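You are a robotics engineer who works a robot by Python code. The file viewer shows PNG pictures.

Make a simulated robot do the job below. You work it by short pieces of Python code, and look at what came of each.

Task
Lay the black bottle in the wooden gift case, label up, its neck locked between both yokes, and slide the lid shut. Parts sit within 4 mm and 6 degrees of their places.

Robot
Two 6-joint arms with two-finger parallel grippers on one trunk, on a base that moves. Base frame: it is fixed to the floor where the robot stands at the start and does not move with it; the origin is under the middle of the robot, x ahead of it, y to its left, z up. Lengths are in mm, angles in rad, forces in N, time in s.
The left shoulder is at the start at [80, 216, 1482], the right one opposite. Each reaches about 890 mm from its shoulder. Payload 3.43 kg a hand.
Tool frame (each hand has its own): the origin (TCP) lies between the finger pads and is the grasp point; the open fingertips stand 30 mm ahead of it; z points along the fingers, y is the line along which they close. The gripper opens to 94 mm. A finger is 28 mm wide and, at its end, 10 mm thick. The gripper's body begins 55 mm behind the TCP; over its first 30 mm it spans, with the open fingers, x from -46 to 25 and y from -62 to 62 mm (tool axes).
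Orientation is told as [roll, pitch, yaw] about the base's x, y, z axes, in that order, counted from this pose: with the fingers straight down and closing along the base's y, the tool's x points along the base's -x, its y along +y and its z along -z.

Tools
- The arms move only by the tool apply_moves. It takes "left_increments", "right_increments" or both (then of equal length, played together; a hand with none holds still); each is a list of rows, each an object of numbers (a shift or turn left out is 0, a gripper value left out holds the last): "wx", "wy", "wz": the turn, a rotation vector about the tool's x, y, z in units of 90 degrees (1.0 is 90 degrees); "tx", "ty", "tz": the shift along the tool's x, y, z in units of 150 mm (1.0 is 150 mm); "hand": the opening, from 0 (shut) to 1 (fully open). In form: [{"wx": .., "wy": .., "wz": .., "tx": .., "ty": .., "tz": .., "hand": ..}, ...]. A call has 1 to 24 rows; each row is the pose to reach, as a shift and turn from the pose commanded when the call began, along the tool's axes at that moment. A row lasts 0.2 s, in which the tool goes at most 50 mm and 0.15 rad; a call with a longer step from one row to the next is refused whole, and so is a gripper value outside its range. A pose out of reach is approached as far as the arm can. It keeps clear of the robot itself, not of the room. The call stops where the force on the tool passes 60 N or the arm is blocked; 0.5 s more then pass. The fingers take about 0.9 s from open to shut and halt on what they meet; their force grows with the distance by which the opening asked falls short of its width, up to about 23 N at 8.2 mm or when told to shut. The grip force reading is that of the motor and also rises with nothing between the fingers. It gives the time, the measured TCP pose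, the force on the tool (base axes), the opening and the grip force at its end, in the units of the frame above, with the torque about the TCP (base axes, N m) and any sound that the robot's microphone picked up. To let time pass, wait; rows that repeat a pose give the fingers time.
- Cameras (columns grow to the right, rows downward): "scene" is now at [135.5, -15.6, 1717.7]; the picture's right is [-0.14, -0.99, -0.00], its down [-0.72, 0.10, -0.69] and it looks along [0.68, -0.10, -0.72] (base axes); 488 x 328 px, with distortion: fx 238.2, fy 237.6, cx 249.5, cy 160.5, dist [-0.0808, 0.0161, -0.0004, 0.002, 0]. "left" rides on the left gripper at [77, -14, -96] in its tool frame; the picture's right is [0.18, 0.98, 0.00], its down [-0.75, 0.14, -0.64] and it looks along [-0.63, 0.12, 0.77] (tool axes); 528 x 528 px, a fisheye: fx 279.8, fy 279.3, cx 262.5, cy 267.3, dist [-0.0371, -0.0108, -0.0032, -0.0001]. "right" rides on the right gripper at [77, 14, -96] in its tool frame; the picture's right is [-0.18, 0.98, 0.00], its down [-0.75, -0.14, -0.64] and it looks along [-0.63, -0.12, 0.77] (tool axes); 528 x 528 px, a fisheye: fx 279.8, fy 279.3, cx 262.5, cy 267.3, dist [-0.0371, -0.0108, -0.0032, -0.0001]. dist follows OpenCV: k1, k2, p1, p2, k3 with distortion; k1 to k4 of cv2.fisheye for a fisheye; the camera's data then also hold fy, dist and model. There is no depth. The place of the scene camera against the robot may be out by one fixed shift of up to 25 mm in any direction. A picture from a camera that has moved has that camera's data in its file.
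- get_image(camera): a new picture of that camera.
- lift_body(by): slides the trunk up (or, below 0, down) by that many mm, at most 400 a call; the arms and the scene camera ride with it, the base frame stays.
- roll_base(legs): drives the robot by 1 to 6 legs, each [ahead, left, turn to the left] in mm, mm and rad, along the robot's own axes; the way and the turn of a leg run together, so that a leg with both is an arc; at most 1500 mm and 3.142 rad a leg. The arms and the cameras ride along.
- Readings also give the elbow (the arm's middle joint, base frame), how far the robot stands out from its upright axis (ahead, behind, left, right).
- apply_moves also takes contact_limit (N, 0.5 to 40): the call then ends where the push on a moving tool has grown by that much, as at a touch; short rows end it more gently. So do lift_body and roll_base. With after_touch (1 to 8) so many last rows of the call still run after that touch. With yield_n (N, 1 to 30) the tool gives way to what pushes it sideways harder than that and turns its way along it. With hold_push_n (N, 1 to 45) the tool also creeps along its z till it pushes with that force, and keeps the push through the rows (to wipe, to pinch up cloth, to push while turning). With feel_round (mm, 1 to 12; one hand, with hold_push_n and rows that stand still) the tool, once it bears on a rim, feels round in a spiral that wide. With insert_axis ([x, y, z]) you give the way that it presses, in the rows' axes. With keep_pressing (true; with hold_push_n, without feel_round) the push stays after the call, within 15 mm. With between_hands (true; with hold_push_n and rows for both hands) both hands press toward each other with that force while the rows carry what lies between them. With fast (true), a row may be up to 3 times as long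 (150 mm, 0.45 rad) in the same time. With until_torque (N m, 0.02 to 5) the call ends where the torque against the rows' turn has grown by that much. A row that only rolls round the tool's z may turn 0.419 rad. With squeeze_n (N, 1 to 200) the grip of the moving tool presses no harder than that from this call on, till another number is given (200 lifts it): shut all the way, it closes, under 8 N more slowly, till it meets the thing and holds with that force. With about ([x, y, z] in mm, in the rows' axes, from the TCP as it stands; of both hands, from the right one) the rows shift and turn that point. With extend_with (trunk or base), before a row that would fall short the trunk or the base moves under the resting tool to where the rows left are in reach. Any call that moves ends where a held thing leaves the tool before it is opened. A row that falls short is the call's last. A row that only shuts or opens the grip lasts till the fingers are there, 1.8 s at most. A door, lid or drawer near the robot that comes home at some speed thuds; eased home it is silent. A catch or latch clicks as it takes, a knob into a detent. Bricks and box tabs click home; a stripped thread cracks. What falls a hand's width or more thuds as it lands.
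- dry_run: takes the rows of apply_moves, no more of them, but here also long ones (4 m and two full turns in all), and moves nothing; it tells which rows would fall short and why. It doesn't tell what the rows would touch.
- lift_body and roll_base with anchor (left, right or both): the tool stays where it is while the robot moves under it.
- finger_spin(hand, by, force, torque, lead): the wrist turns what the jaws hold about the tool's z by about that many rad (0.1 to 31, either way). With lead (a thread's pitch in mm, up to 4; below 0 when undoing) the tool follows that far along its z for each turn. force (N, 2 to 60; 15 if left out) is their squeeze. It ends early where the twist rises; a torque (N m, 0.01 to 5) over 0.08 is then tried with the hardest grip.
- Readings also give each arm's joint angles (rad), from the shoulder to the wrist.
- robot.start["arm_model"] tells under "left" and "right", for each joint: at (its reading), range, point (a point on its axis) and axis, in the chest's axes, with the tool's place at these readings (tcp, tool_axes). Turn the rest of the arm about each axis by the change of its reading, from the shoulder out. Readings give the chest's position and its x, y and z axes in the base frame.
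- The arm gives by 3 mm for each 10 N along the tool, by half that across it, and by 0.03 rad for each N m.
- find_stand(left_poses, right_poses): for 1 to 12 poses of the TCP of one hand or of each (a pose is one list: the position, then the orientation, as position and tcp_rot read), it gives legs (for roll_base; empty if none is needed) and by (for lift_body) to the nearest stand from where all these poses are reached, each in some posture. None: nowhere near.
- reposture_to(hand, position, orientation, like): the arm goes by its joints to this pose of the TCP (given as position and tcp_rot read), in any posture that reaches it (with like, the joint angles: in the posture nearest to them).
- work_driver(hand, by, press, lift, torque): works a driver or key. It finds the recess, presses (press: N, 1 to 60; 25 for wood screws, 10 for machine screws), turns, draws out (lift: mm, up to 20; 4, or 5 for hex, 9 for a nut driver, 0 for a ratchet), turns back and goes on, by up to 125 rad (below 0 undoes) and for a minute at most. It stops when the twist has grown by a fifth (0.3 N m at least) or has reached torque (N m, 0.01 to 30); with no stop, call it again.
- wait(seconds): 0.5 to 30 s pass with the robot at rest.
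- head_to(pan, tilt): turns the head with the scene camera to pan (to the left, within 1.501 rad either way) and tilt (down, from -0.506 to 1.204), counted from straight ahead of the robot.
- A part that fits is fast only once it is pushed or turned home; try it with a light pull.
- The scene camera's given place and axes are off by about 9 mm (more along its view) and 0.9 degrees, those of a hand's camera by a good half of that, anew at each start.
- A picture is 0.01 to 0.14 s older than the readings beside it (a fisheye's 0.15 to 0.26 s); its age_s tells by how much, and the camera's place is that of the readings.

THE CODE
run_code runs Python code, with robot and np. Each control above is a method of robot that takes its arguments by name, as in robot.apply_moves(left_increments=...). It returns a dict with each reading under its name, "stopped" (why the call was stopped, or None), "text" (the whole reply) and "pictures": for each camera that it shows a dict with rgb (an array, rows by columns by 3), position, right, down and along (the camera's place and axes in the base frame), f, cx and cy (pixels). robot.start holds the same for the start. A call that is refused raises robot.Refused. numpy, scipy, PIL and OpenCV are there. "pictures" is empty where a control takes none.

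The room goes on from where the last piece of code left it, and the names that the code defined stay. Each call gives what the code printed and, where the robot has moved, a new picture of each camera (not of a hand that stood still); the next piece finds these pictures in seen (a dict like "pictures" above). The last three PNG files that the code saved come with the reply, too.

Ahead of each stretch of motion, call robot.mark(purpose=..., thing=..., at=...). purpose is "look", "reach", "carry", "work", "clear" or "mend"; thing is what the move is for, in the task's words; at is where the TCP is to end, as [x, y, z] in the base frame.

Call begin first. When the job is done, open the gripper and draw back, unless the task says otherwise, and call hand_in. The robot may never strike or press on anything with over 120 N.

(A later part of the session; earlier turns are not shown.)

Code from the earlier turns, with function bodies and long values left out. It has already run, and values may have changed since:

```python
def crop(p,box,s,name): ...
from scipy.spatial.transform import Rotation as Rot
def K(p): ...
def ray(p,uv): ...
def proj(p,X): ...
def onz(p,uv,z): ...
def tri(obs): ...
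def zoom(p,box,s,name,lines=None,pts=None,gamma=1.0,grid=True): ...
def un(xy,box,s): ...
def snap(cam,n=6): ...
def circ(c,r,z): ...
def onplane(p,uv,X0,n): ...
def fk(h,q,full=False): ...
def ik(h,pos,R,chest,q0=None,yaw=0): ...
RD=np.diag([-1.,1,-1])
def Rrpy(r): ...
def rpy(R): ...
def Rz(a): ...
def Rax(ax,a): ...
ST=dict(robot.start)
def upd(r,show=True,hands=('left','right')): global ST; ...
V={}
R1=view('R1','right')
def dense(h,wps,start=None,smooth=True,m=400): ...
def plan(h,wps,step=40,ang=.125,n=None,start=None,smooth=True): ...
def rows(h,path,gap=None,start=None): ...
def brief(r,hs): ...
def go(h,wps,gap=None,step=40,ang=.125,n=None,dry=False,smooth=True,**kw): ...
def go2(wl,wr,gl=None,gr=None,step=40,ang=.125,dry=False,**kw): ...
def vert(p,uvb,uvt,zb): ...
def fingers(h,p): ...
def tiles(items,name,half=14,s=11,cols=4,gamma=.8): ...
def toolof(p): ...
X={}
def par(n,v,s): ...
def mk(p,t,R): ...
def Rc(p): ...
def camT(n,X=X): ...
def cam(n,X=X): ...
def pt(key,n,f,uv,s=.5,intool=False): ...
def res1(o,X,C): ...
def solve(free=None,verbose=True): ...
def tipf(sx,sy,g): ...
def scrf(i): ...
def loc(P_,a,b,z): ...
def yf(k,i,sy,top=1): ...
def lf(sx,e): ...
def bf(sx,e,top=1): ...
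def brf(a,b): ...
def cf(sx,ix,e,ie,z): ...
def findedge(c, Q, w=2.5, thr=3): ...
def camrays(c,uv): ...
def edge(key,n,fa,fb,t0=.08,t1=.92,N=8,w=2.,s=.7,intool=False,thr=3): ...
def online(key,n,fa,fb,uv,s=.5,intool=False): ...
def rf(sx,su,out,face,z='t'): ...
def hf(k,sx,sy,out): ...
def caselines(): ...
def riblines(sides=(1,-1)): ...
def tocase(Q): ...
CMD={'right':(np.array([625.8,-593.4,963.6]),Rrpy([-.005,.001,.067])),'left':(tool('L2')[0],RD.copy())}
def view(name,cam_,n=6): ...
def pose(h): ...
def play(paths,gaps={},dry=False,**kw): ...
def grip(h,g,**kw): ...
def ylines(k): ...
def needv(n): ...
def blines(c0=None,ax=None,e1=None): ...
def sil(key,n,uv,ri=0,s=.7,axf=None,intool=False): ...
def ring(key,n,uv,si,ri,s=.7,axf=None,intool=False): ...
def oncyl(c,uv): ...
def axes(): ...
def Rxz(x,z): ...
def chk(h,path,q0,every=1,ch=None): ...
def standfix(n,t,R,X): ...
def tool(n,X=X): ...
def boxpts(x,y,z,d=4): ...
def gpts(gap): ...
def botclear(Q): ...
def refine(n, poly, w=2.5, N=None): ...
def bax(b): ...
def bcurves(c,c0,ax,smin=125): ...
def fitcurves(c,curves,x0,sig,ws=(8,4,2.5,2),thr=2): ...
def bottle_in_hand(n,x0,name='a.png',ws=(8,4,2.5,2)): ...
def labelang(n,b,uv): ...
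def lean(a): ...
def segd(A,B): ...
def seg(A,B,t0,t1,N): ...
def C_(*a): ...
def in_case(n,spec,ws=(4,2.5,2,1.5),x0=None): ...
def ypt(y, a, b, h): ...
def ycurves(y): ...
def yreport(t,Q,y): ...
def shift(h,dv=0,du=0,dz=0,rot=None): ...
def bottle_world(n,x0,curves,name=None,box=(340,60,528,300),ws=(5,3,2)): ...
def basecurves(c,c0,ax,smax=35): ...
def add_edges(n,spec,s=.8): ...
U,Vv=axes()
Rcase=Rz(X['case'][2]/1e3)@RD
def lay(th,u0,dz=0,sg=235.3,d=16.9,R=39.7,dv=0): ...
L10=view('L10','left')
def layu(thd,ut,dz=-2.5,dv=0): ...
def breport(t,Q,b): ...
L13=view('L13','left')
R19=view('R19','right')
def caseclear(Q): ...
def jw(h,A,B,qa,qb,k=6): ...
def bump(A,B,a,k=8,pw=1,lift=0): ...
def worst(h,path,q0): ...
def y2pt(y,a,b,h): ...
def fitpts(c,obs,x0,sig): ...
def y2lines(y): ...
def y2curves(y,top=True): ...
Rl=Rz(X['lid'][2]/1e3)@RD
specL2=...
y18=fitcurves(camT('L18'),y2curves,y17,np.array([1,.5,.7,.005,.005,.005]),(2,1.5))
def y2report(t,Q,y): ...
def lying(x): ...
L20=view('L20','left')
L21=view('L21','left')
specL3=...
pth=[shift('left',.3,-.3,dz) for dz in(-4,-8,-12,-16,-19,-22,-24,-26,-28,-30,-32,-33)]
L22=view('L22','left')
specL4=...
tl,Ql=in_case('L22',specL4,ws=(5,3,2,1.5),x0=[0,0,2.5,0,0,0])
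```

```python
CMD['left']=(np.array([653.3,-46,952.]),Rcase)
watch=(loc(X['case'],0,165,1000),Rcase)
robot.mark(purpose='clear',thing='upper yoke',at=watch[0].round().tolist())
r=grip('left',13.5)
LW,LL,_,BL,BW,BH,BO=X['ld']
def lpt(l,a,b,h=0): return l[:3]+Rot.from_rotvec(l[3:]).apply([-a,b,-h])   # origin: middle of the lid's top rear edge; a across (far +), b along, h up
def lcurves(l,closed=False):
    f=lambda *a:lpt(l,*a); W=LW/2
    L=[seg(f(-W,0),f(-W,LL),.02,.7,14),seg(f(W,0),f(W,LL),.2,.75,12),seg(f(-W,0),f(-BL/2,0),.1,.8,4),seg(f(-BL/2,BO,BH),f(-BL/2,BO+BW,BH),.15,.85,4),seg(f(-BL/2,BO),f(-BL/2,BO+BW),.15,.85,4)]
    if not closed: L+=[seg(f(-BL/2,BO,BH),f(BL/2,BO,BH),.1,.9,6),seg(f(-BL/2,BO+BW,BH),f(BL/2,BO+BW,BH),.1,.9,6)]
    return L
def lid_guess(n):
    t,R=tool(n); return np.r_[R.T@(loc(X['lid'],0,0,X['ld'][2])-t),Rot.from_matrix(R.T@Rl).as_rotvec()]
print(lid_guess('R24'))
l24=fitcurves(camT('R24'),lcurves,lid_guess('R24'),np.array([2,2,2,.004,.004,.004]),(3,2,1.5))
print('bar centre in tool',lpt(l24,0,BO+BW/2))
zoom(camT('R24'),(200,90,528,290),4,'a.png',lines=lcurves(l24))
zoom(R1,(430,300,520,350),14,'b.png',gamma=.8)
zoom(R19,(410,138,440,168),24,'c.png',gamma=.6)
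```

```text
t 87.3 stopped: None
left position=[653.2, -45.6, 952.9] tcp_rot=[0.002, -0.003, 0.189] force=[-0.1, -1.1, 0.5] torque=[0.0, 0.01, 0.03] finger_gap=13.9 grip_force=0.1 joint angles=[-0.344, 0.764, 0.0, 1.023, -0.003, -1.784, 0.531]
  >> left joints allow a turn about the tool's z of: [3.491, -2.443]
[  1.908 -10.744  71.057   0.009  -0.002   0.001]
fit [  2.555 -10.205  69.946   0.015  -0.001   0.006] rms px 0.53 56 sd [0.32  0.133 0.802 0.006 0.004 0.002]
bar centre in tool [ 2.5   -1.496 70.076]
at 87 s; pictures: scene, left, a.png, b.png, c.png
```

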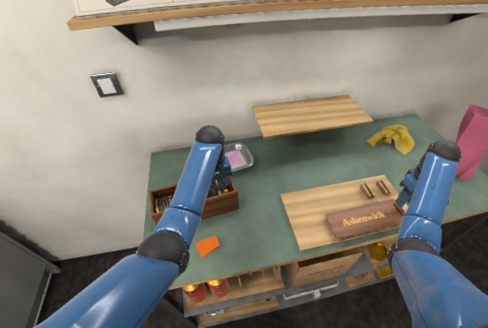

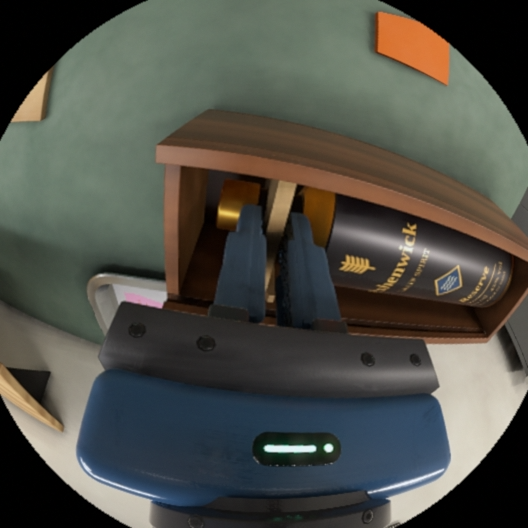

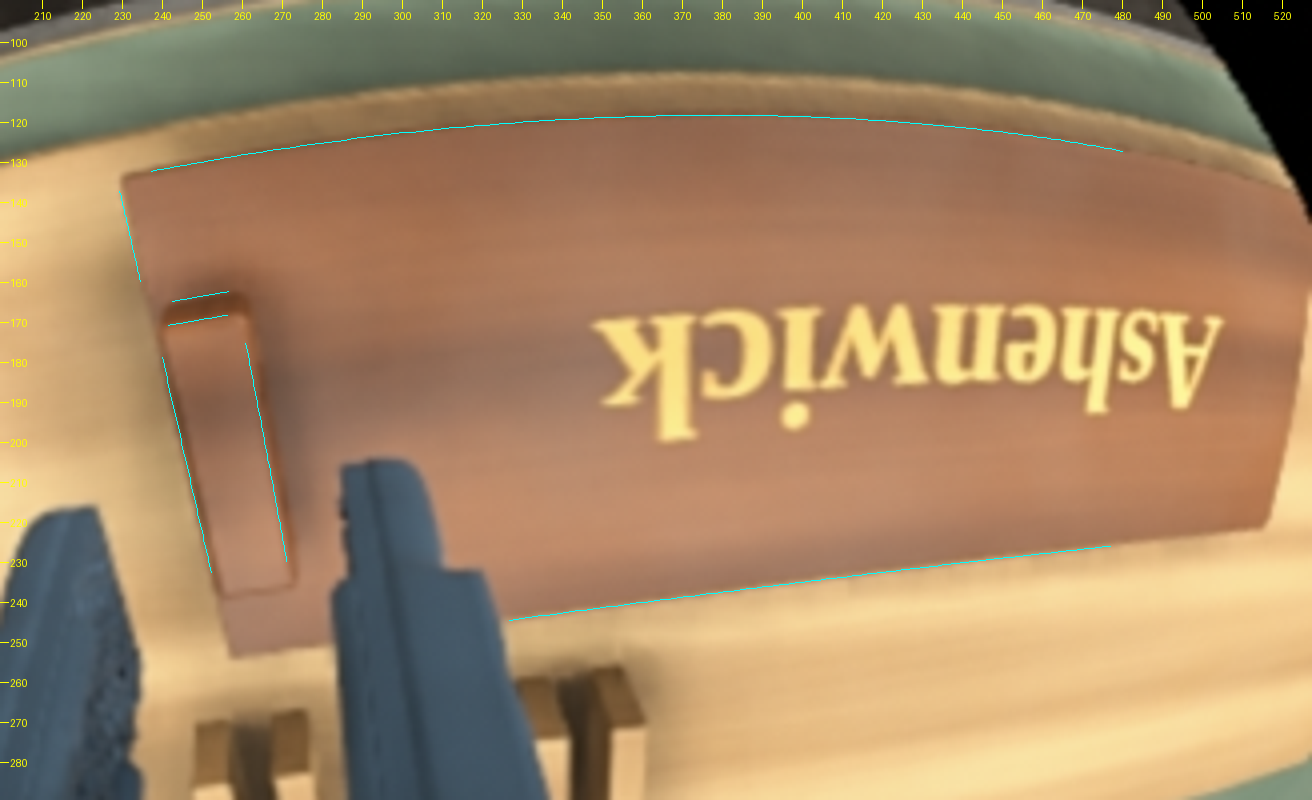

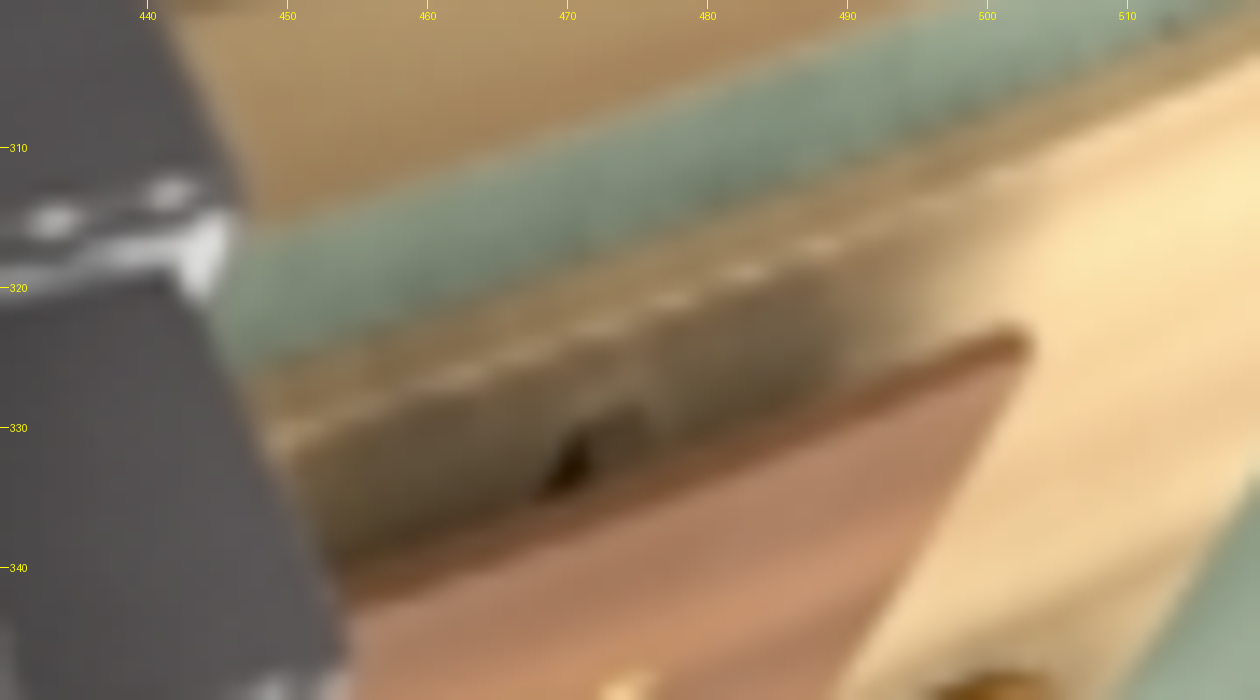

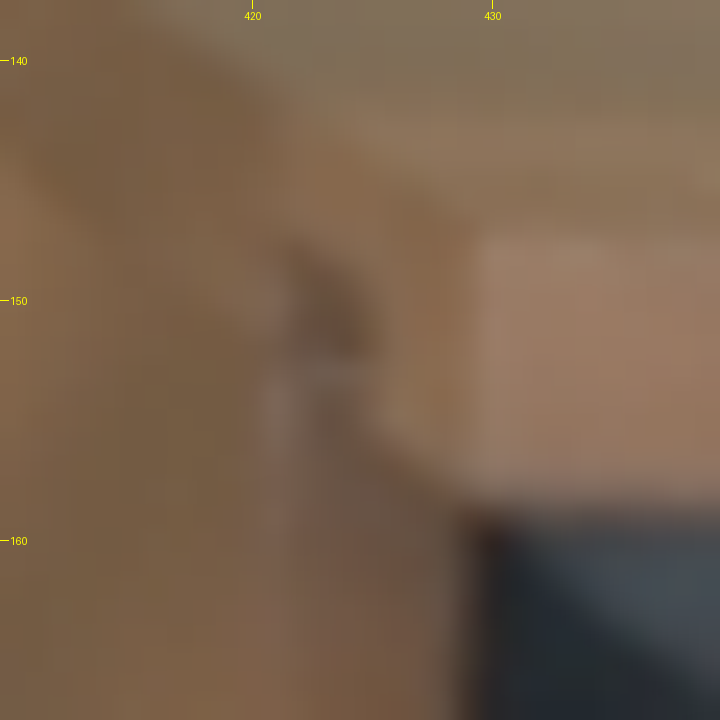

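```python
CMD['right']=(tool('R24')[0]+[0,-.5,0],CMD['right'][1]); G3=np.array([500.4,-656.9,910.2]); Rl=Rz(.056)@RD
robot.mark(purpose='reach',thing='lid',at=G3.round().tolist())
wl=[shift('left',0,0,25),shift('left',0,3,46),watch]; wr=[(G3+[0,0,18],Rl),(G3,Rl)]
print(np.array([tocase(p) for p,R in plan('left',wl,30)]).round())
r=go2(wl,wr,step=30)
R25=view('R25','right');L23=view('L23','left')
l25=fitcurves(camT('R25'),lambda l:[L[:11] if i==0 else L[:9] if i==1 else L for i,L in enumerate(lcurves(l))],lid_guess('R25'),np.array([2,2,2,.004,.004,.004]),(4,2,1.5))
print(lid_guess('R25'),'bar centre in tool',lpt(l25,0,BO+BW/2))
zoom(camT('R25'),(180,110,528,320),4,'a.png',lines=lcurves(l25))
zoom(cam('L23'),(40,100,260,300),6,'b.png',gamma=.7,lines=caselines()[:2])
```

```text
[[   1.   55.  965.]
 [   1.   56.  990.]
 [   1.   75.  999.]
 [   1.  101. 1000.]
 [   0.  127. 1000.]
 [   0.  152. 1000.]
 [  -0.  165. 1000.]]
t 89.0 stopped: None
left position=[635.9, 34.6, 999.3] tcp_rot=[0.002, -0.003, 0.189] force=[0.2, -0.6, -0.1] torque=[-0.02, 0.01, 0.01] finger_gap=13.9 grip_force=0.1 joint angles=[-0.218, 0.674, 0.0, 1.339, -0.002, -2.011, 0.405]
right position=[499.9, -655.7, 913.3] tcp_rot=[0.008, 0.001, 0.059] force=[-0.6, 0.0, 0.1] torque=[0.01, 0.0, 0.0] finger_gap=30.3 grip_force=0.1 joint angles=[0.749, 0.616, 0.0, 1.166, 0.005, -1.787, -0.805]
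  >> left hand out of reach, approached as far as the arm can: row 6 (row 6: joint 5 at its end (1 is at the shoulder); short by 15.0 mm and 0.0 rad)
  >> left joints allow a turn about the tool's z of: [3.316, -2.443]
  >> right joints allow a turn about the tool's z of: [3.665, -2.094]
R25 tool [ 500.2 -655.4  913.7] [ 0.008 -0.001  0.059] cmd [ 500.4 -656.9  910.2] [0.    0.    0.056]
L23 tool [636.1  34.6 999. ] [ 0.002 -0.003  0.189] cmd [ 631.3   62.  1000. ] [0.    0.    0.191]
fit [ -0.468 -10.047  35.048   0.012   0.      0.006] rms px 0.55 50 sd [0.309 0.102 0.581 0.005 0.004 0.002]
[ -0.681 -10.939  36.479   0.008   0.001   0.003] bar centre in tool [-0.517 -1.338 35.152]
at 89 s; pictures: scene, right, left, a.png, b.png
```

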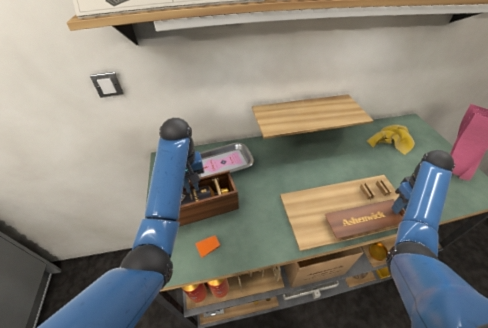

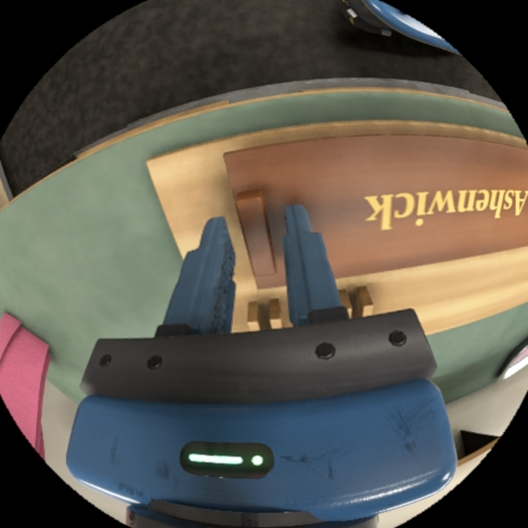

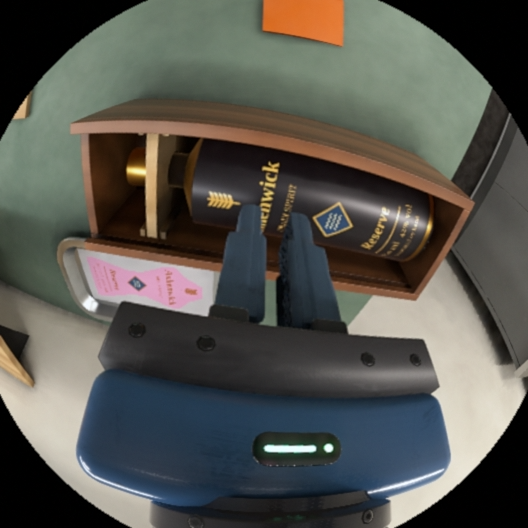

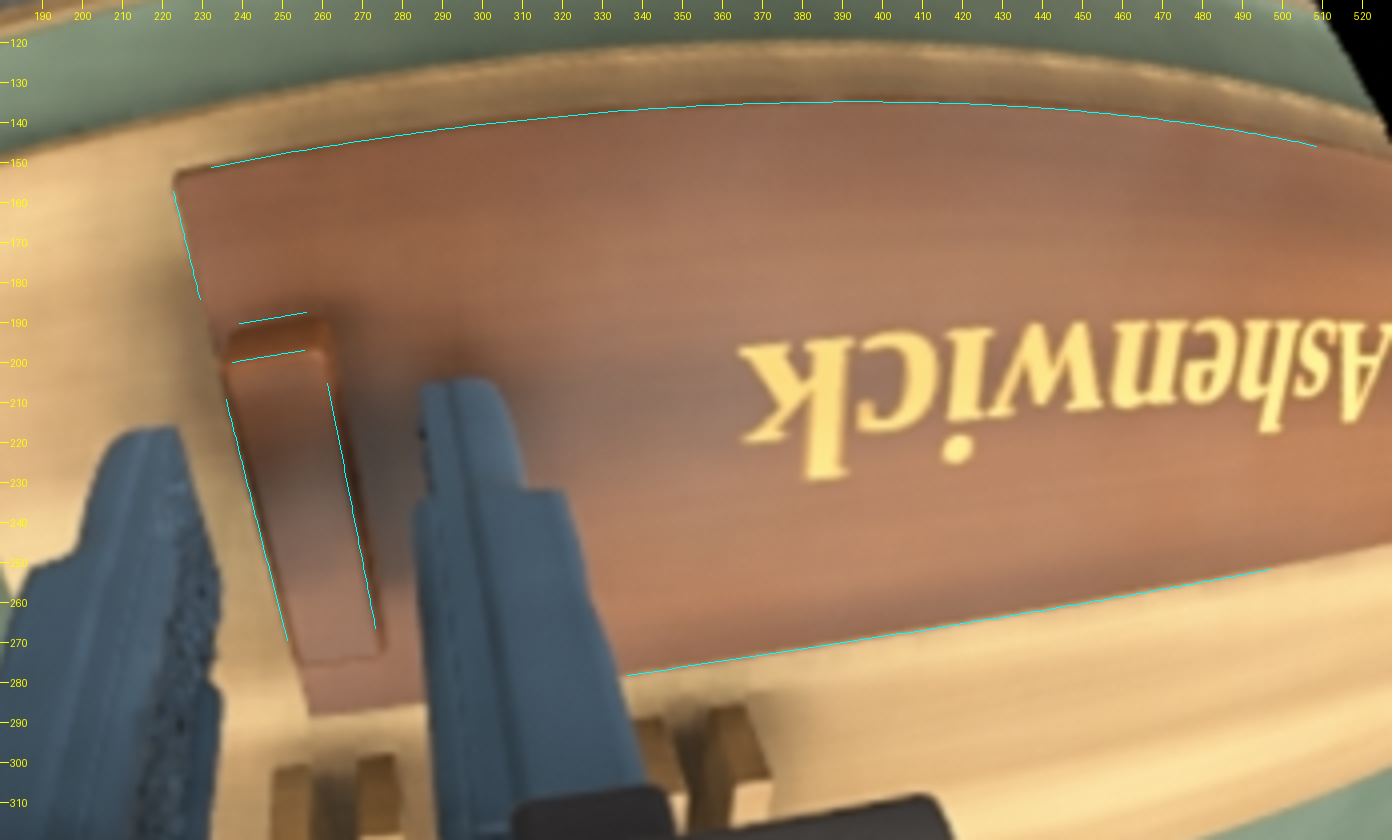

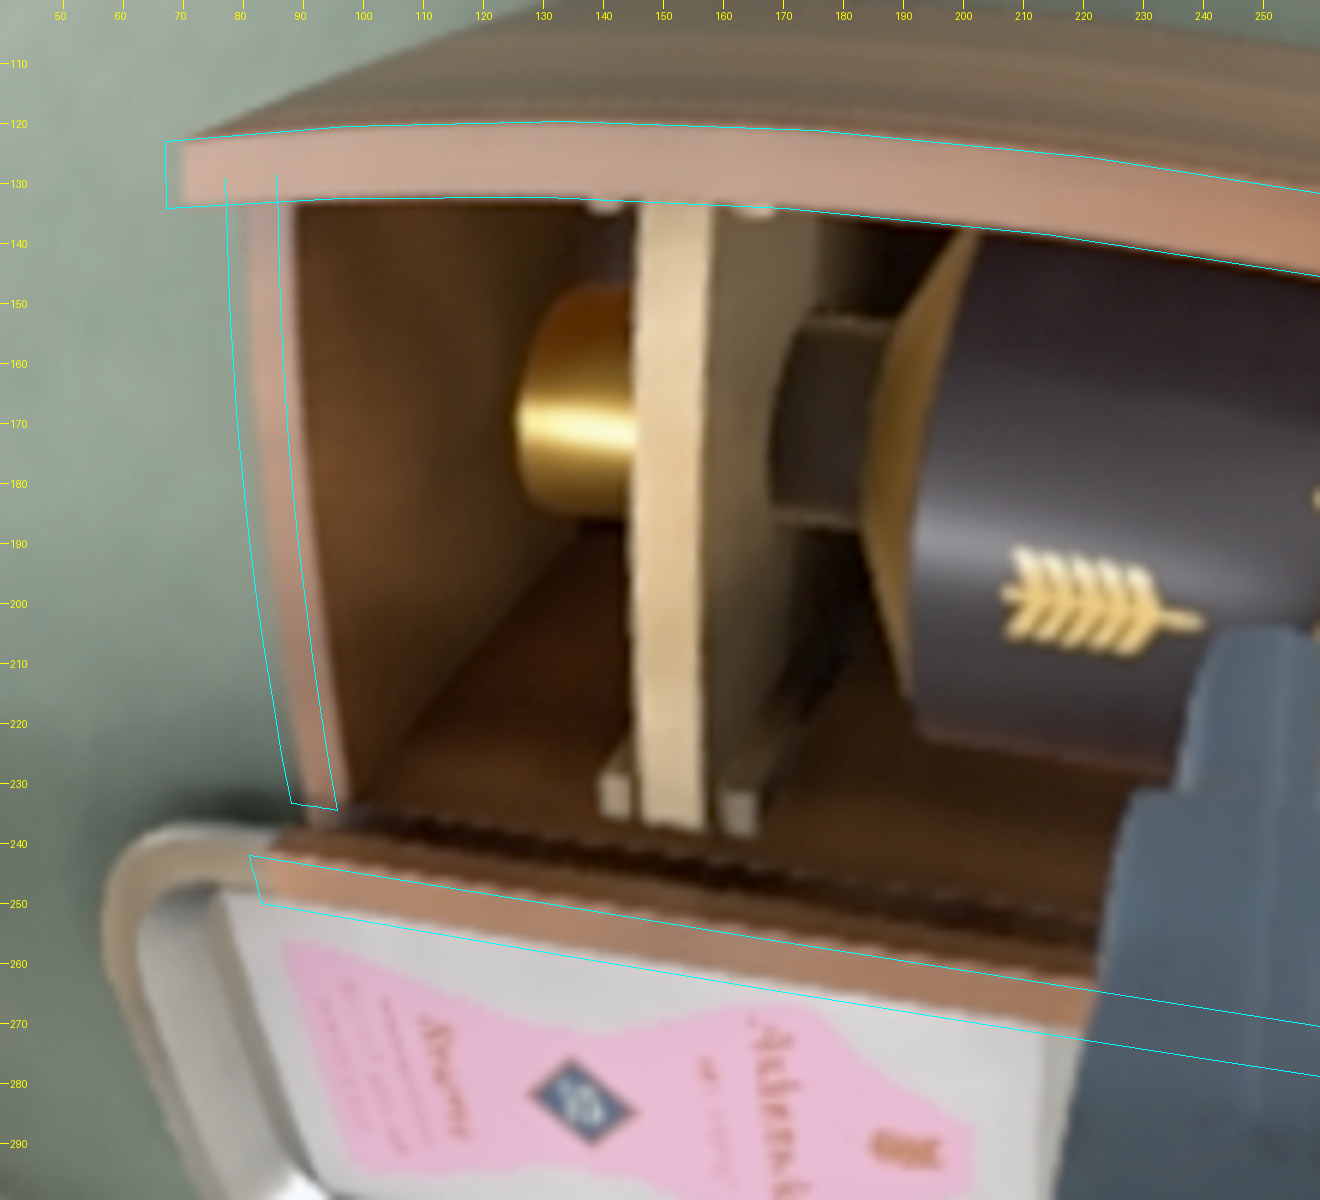

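```python
CMD['left']=(tool('L23')[0],Rcase); CMD['right']=(tool('R25')[0],Rl)
specW=[('no',.02,.95,14),('ni',.05,.14,3),('ni',.3,.95,10),('fo',.02,.38,6),('fo',.7,.95,5),('fi',.02,.38,6),('fi',.7,.95,5),('eo',.1,.9,8),('ei',.1,.9,8),('ne',.25,.75,3),('fe',.25,.75,3),('li',.1,.9,6),('lo',.1,.9,6),('nb',.05,.9,6)]
tl,Ql=in_case('L23',specW,ws=(4,3,2,1.5))
c=L23['cc']; wall=loc(X['case'],42.8,0,0)
for nm,uvs in [('ledge',refine('L23',[(110,235.5),(125,237.5),(180,246),(200,249),(215,251)],1.5)),('lip',refine('L23',[(110,241),(125,243.5),(180,252.5),(200,255.5),(215,257.5)],1.5)),('rim',refine('L23',[(110,245.3),(125,248),(180,256.5),(200,259.5),(215,262)],1.5))]:
    print(nm,[round(onplane(c,uv,wall,Vv)[2],1) for uv in uvs])
print('yoke top',[tocase(onplane(c,uv,wall,Vv)).round(1) for uv in[(146.3,236.5),(157,238)]])
for nm,uv in [('stem',(240,203.5)),('tip',(206.5,198.2)),('dia',(334.5,220.3))]: print(nm,tocase(onz(c,uv,X['cd'][5]+79.2)).round(1))
G3b=CMD['right'][0]+[0,-1.2,-3.6]
r=play({'right':[(G3b,Rl)]*2})
R26=view('R26','right')
lc2=lambda l:[L[:11] if i==0 else L[:9] if i==1 else L for i,L in enumerate(lcurves(l))]
l26=fitcurves(camT('R26'),lc2,l25+[0,1.2,-3.6,0,0,0],np.array([2,2,2,.004,.004,.004]),(4,2,1.5)); print('bar centre in tool',lpt(l26,0,BO+BW/2))
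```

```text
fit [-0.047 -1.044  1.746 -1.699 -0.118 -1.759] rms px 0.40 95 sd [0.121 0.343 0.118 2.078 1.756 1.177]
tool in case [  -0.7  136.2 1000.8] rot mrad (case axes) [-0. -3. -4.]
ledge [np.float64(943.2), np.float64(943.7), np.float64(944.0), np.float64(943.3), np.float64(943.6)]
lip [np.float64(948.7), np.float64(949.2), np.float64(949.6), np.float64(949.2), np.float64(949.4)]
rim [np.float64(954.8), np.float64(954.8), np.float64(954.9), np.float64(954.7), np.float64(954.9)]
yoke top [array([ 42.8,  49.5, 937.5]), array([ 42.8,  58.4, 937.4])]
stem [  2.8 116.9 939.4]
tip [  2.7  94.5 939.4]
dia [  1.9 181.9 939.4]
t 89.6 stopped: None
right position=[500.8, -658.3, 908.7] tcp_rot=[0.008, 0.001, 0.059] force=[-0.4, -0.3, 0.3] torque=[-0.01, 0.0, 0.02] finger_gap=30.3 grip_force=0.0 joint angles=[0.75, 0.62, 0.0, 1.148, 0.005, -1.773, -0.806]
  >> right joints allow a turn about the tool's z of: [3.665, -2.094]
R26 tool [ 500.  -657.   909.5] [0.008 0.001 0.059] cmd [ 500.2 -656.6  910.1] [0.    0.    0.056]
fit [ 0.139 -8.416 32.201  0.013 -0.     0.007] rms px 0.52 50 sd [0.272 0.097 0.481 0.003 0.004 0.002]
bar centre in tool [ 0.082  0.293 32.314]
at 90 s; pictures: scene, right
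```

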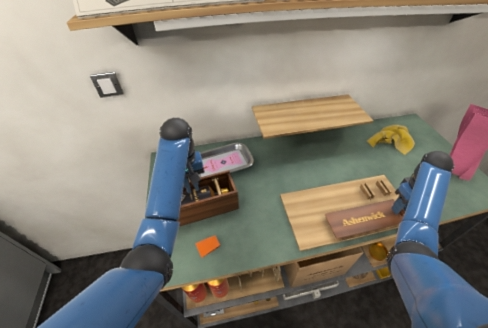

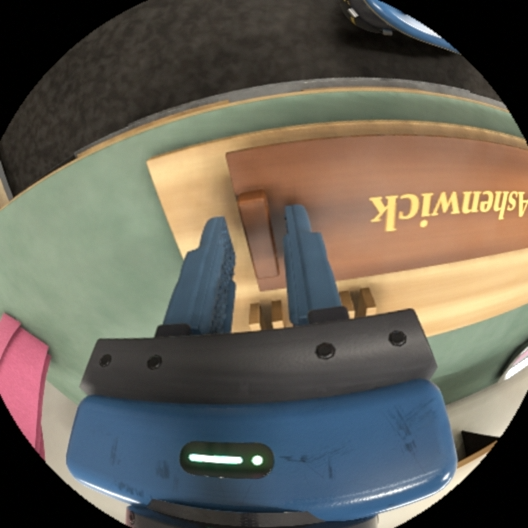

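```python
r=grip('right',0)
R27=view('R27','right')
robot.mark(purpose='carry',thing='lid',at=loc(X['case'],0,-275,980).round().tolist())
r=go('right',[(G3b+[0,0,28],Rl)],step=12)
R28=view('R28','right')
lc3=lambda l:[L[:11] if i==0 else L[1:9] if i==1 else L for i,L in enumerate(lcurves(l,True))]
sg=np.array([1,1,1,.02,.01,.01])
l27=fitcurves(camT('R27'),lc3,l26,sg,(4,2,1.5)); l28=fitcurves(camT('R28'),lc3,l27,sg,(6,4,2,1.5))
zoom(camT('R28'),(180,110,528,320),4,'a.png',lines=lc3(l28))
```

```text
t 90.4 stopped: None
right position=[500.5, -656.5, 909.1] tcp_rot=[0.008, 0.001, 0.059] force=[-0.2, 0.5, -0.2] torque=[0.04, -0.02, -0.02] finger_gap=13.7 grip_force=22.6 joint angles=[0.75, 0.621, 0.0, 1.147, 0.005, -1.773, -0.806]
  >> right joints allow a turn about the tool's z of: [3.665, -2.094]
R27 tool [ 500.6 -656.6  909.7] [0.008 0.001 0.058] cmd [ 500.2 -656.6  910.1] [0.    0.    0.056]
t 91.7 stopped: None
right position=[499.1, -656.9, 938.6] tcp_rot=[0.006, 0.001, 0.06] force=[0.3, -0.6, -1.1] torque=[-0.09, -0.02, 0.0] finger_gap=13.6 grip_force=23.1 joint angles=[0.75, 0.628, 0.0, 1.225, 0.003, -1.857, -0.808]
  >> right joints allow a turn about the tool's z of: [3.665, -2.094]
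R28 tool [ 499.3 -656.5  938.8] [0.005 0.001 0.059] cmd [ 500.2 -656.6  938.1] [0.    0.    0.056]
fit [ 0.067 -9.185 32.172  0.013 -0.007  0.004] rms px 0.56 36 sd [0.379 0.21  0.683 0.007 0.008 0.003]
fit [ 1.057 -8.544 30.303  0.012 -0.002 -0.002] rms px 0.40 37 sd [0.392 0.173 0.8   0.008 0.007 0.003]
at 92 s; pictures: scene, right, a.png
```

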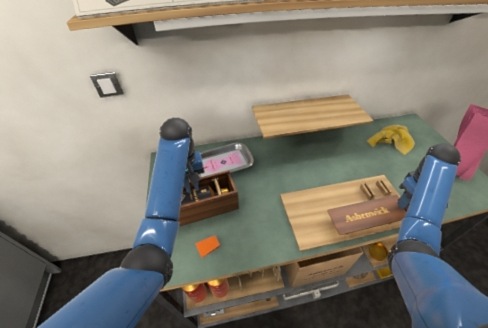

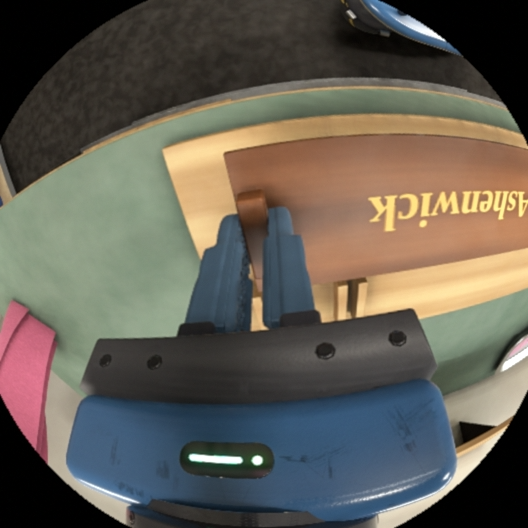

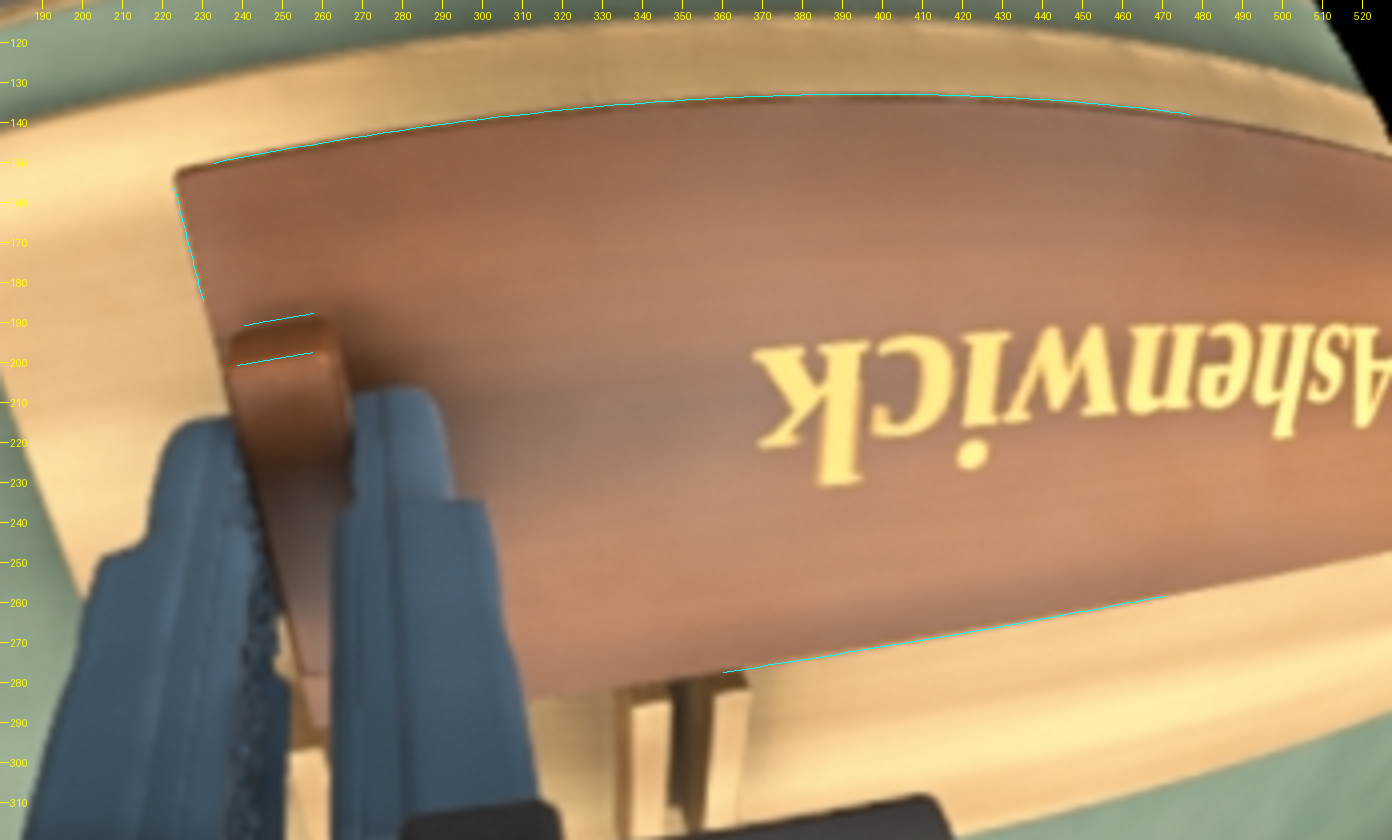

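```python
def cam(n,X=X):
    p=V[n]
    if p['cam']=='scene':
        m=X['mscene']+X.get('v'+n,np.zeros(6)); return mk(p,p['position']+m[:3],Rot.from_rotvec(m[3:]/1e3).as_matrix()@Rc(p))
    t,R=tool(n,X); c=camT(n,X); return mk(p,t+R@c['position'],R@c['R'])
tiles([('L5',(366,105),'L5'),('L5',(92,77),'L5'),('R8',(509,403),'R8'),('R10',(505,404),'R10'),('L11',(429,275),'L11'),('L18',(72,388),'L18'),('R23',(446,235),'R23'),('S5',(261,136),'S5'),('S5',(373,121),'S5'),('L6',(40,87),'L6'),('S0',(276.5,156),'S0'),('S0',(374,140),'S0')],'a.png')
zoom(L10,(0,100,260,430),4,'b.png',gamma=.8)
zoom(R19,(380,150,528,380),5,'c.png',gamma=.8)
```

```text
at 92 s; pictures: a.png, b.png, c.png
```

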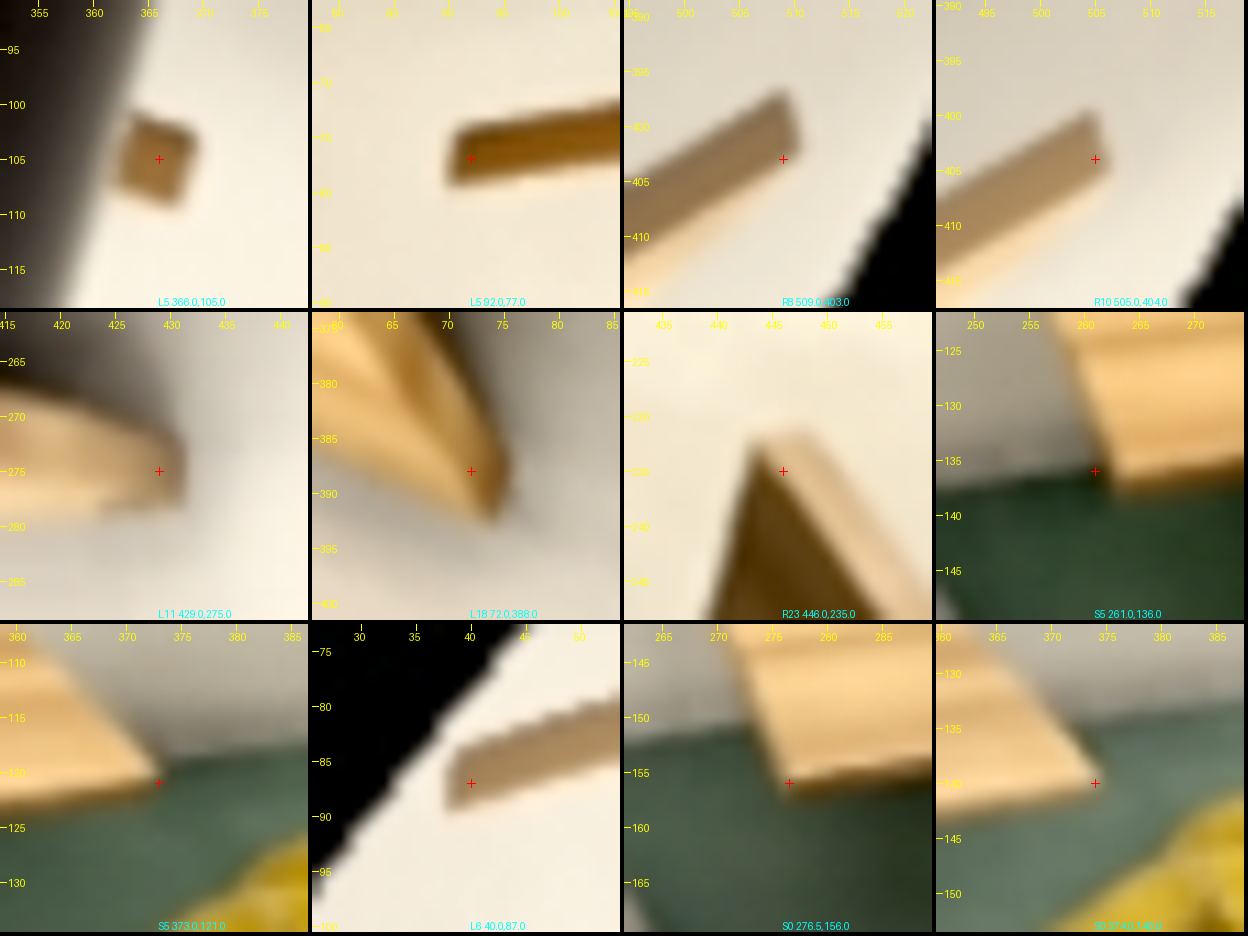

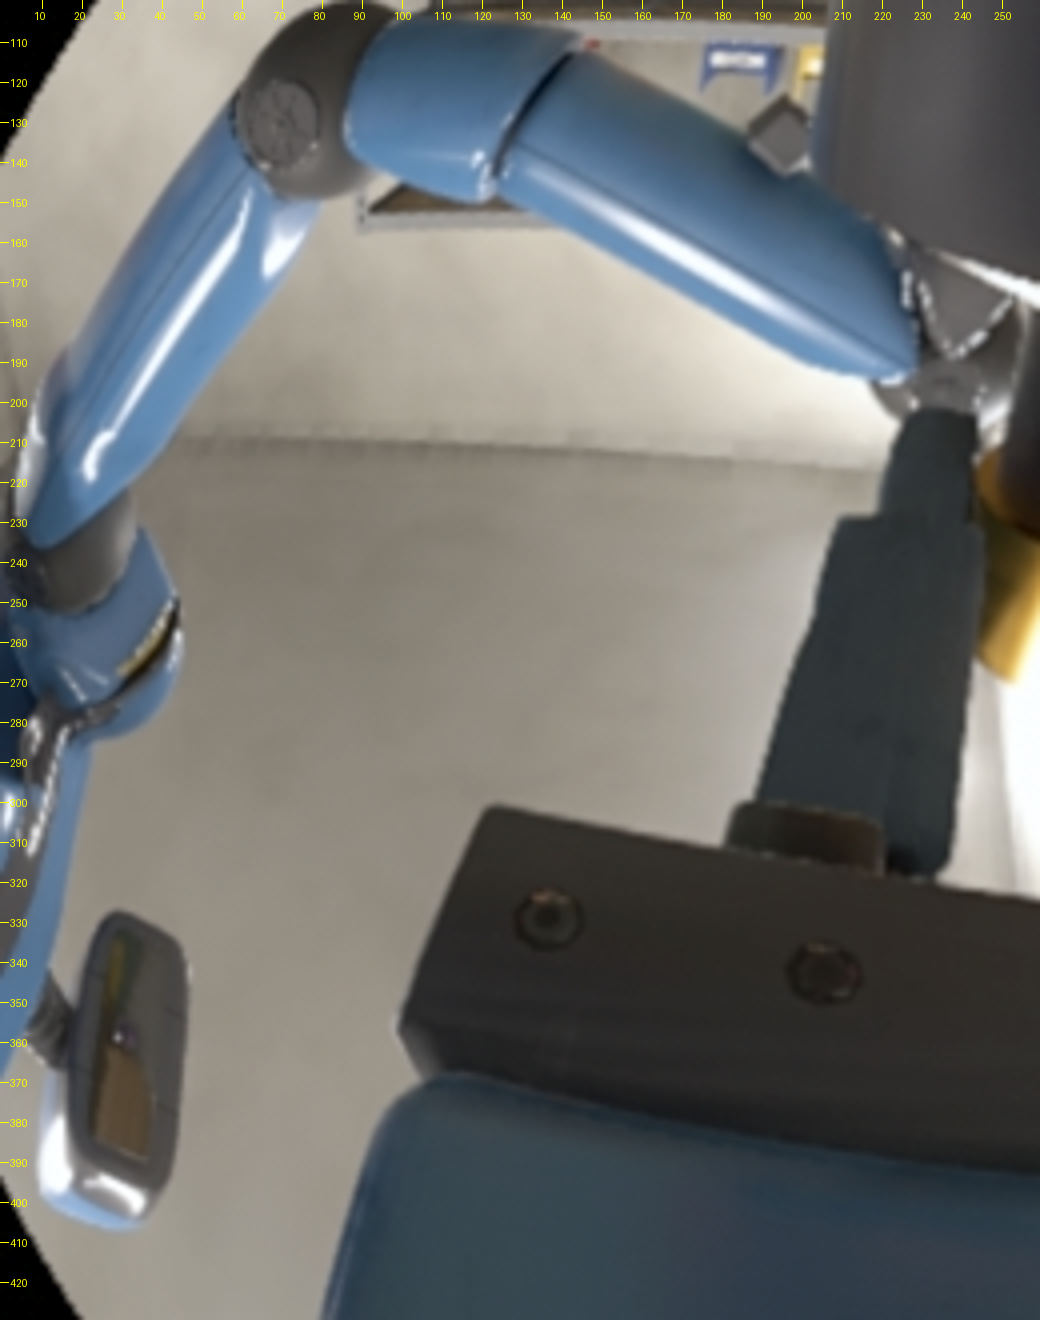

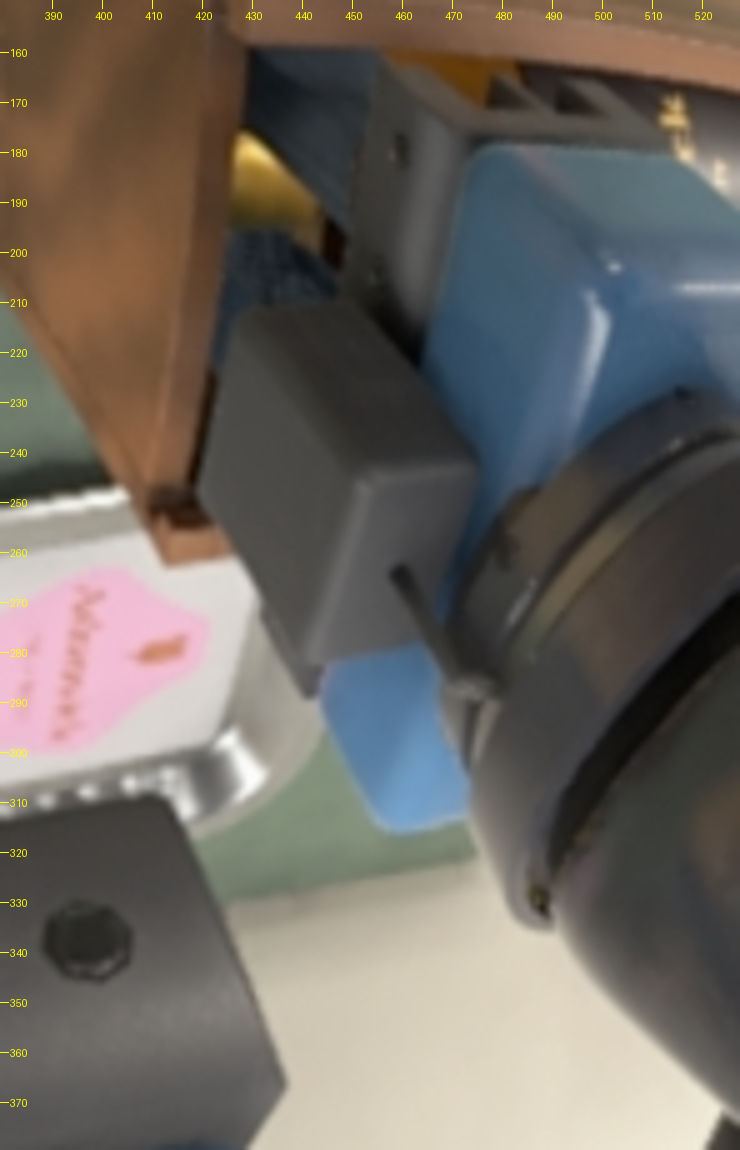

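```python
FLt,e=tri([(cam('L5'),(367.8,109.7)),(cam('R8'),(510.8,402.2)),(cam('R10'),(506.5,405.3))]);print(FLt,e)
FLb,e=tri([(cam('L5'),(369.7,102.2)),(cam('R8'),(509,396.4)),(cam('R10'),(504.7,399.2))]);print(FLb,e)
print(tri([(cam('L5'),(367.8,109.7)),(cam('S5'),(262.5,136.7)),(cam('S0'),(275.7,155.7))]))
FRt,e=tri([(cam('L5'),(89.5,79.6)),(cam('L6'),(37.6,89.8)),(cam('S5'),(373.3,120.3)),(cam('S0'),(375,139.8))]);print(FRt,e)
print(tocase(FLt),tocase(FRt))
print('shelf v at u:',[(u,round(np.interp(-u,[-tocase(FLt)[1],-tocase(FRt)[1]],[tocase(FLt)[0],tocase(FRt)[0]]),1)) for u in(-200,-272,-300,-335)])
# the left gripper's back box, seen by the right camera
t,R=L13['tc']; c=cam('R19')
for uv in [(428,211),(418.5,248),(451,244),(440.5,282)]:
    print('box',(R.T@(onplane(c,uv,t+R@[-46,0,0],R[:,0])-t)).round(1))
zoom(c,(380,150,528,380),5,'c.png',gamma=.8,lines=[np.array([[-25,-60,-75],[-25,60,-75],[-25,60,-105],[-25,-60,-105],[-25,-60,-75]])@R.T+t]+[np.c_[circ((0,0),r_,z_)]@R.T+t for r_,z_ in[(36,-118),(38,-135)]])
```

```text
[ 798.902 -226.983 1017.893] [0.30976058338985574, 0.7409283053406713, 0.5963108245468618]
[ 798.83  -227.274 1006.776] [0.8729949659486353, 1.0242956060995363, 0.4888609718150318]
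(array([ 798.042, -225.03 , 1016.377]), [2.4865330157291696, 1.407127477675734, 1.1866488310474204])
[ 826.717 -678.037 1018.22 ] [2.2759146770136116, 0.3128031416267867, 0.7816775377401465, 2.091494454914973]
[ 109.686 -150.52  1017.893] [  51.35 -598.65 1018.22]
shelf v at u: [(-200, np.float64(103.2)), (-272, np.float64(93.9)), (-300, np.float64(90.2)), (-335, np.float64(85.7))]
box [-46.  -21.4 -68.7]
box [-46.    9.2 -65.9]
box [-46.  -19.6 -98.5]
box [ -46.     7.3 -100. ]
at 92 s; pictures: c.png
```

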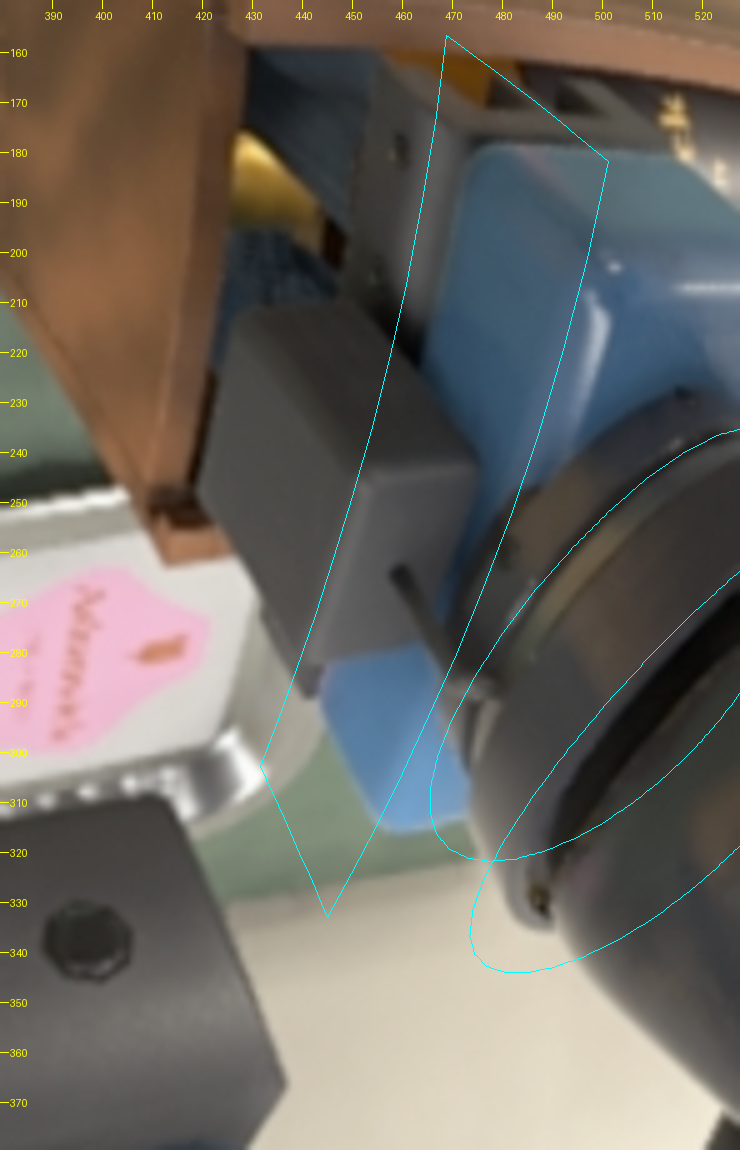

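```python
pre=(loc(X['case'],0,-272,980.),Rcase)
wr=[((640,-520,962),Rz(.13)@RD),(loc(X['case'],-8,-320,979),Rz(-.01)@Rcase),pre]
pr=plan('right',wr,step=30); print(worst('right',pr,ST['right_joint angles']))
d=play({'right':pr+[(loc(X['case'],0,u,980.),Rcase) for u in(-200,-150,-100,-50)]},dry=True)
if 'every row' in d['text']:
    r=play({'right':pr})
    R29=view('R29','right');L24=view('L24','left',10)
    tl,Ql=in_case('L24',specW,ws=(3,2,1.5),x0=[0,-1,1.7,0,0,0])
    zoom(L24['cc'],(0,100,130,270),7,'a.png',gamma=.8)
```

```text
(np.float64(1.85), 0.0)
18 rows; every row is in reach
t 95.0 stopped: None
right position=[713.7, -364.9, 980.5] tcp_rot=[0.007, -0.002, 0.188] force=[-0.1, 0.5, -1.2] torque=[-0.13, -0.04, -0.01] finger_gap=13.6 grip_force=23.0 joint angles=[0.145, 0.913, 0.0, 0.829, 0.007, -1.742, -0.33]
  >> right joints allow a turn about the tool's z of: [3.316, -2.618]
R29 tool [ 713.8 -364.9  982.1] [ 0.006 -0.002  0.189] cmd [ 714.3 -367.1  980. ] [0.    0.    0.191]
L24 tool [636.4  34.  999.3] [ 0.003 -0.004  0.189] cmd [636.1  34.6 999. ] [0.    0.    0.191]
fit [-0.037 -0.326  0.724 -1.141 -0.336 -2.427] rms px 0.38 95 sd [0.117 0.326 0.112 1.966 1.619 1.07 ]
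tool in case [  -0.3  136.3 1000. ] rot mrad (case axes) [ 2. -4. -4.]
at 95 s; pictures: scene, right, a.png
```

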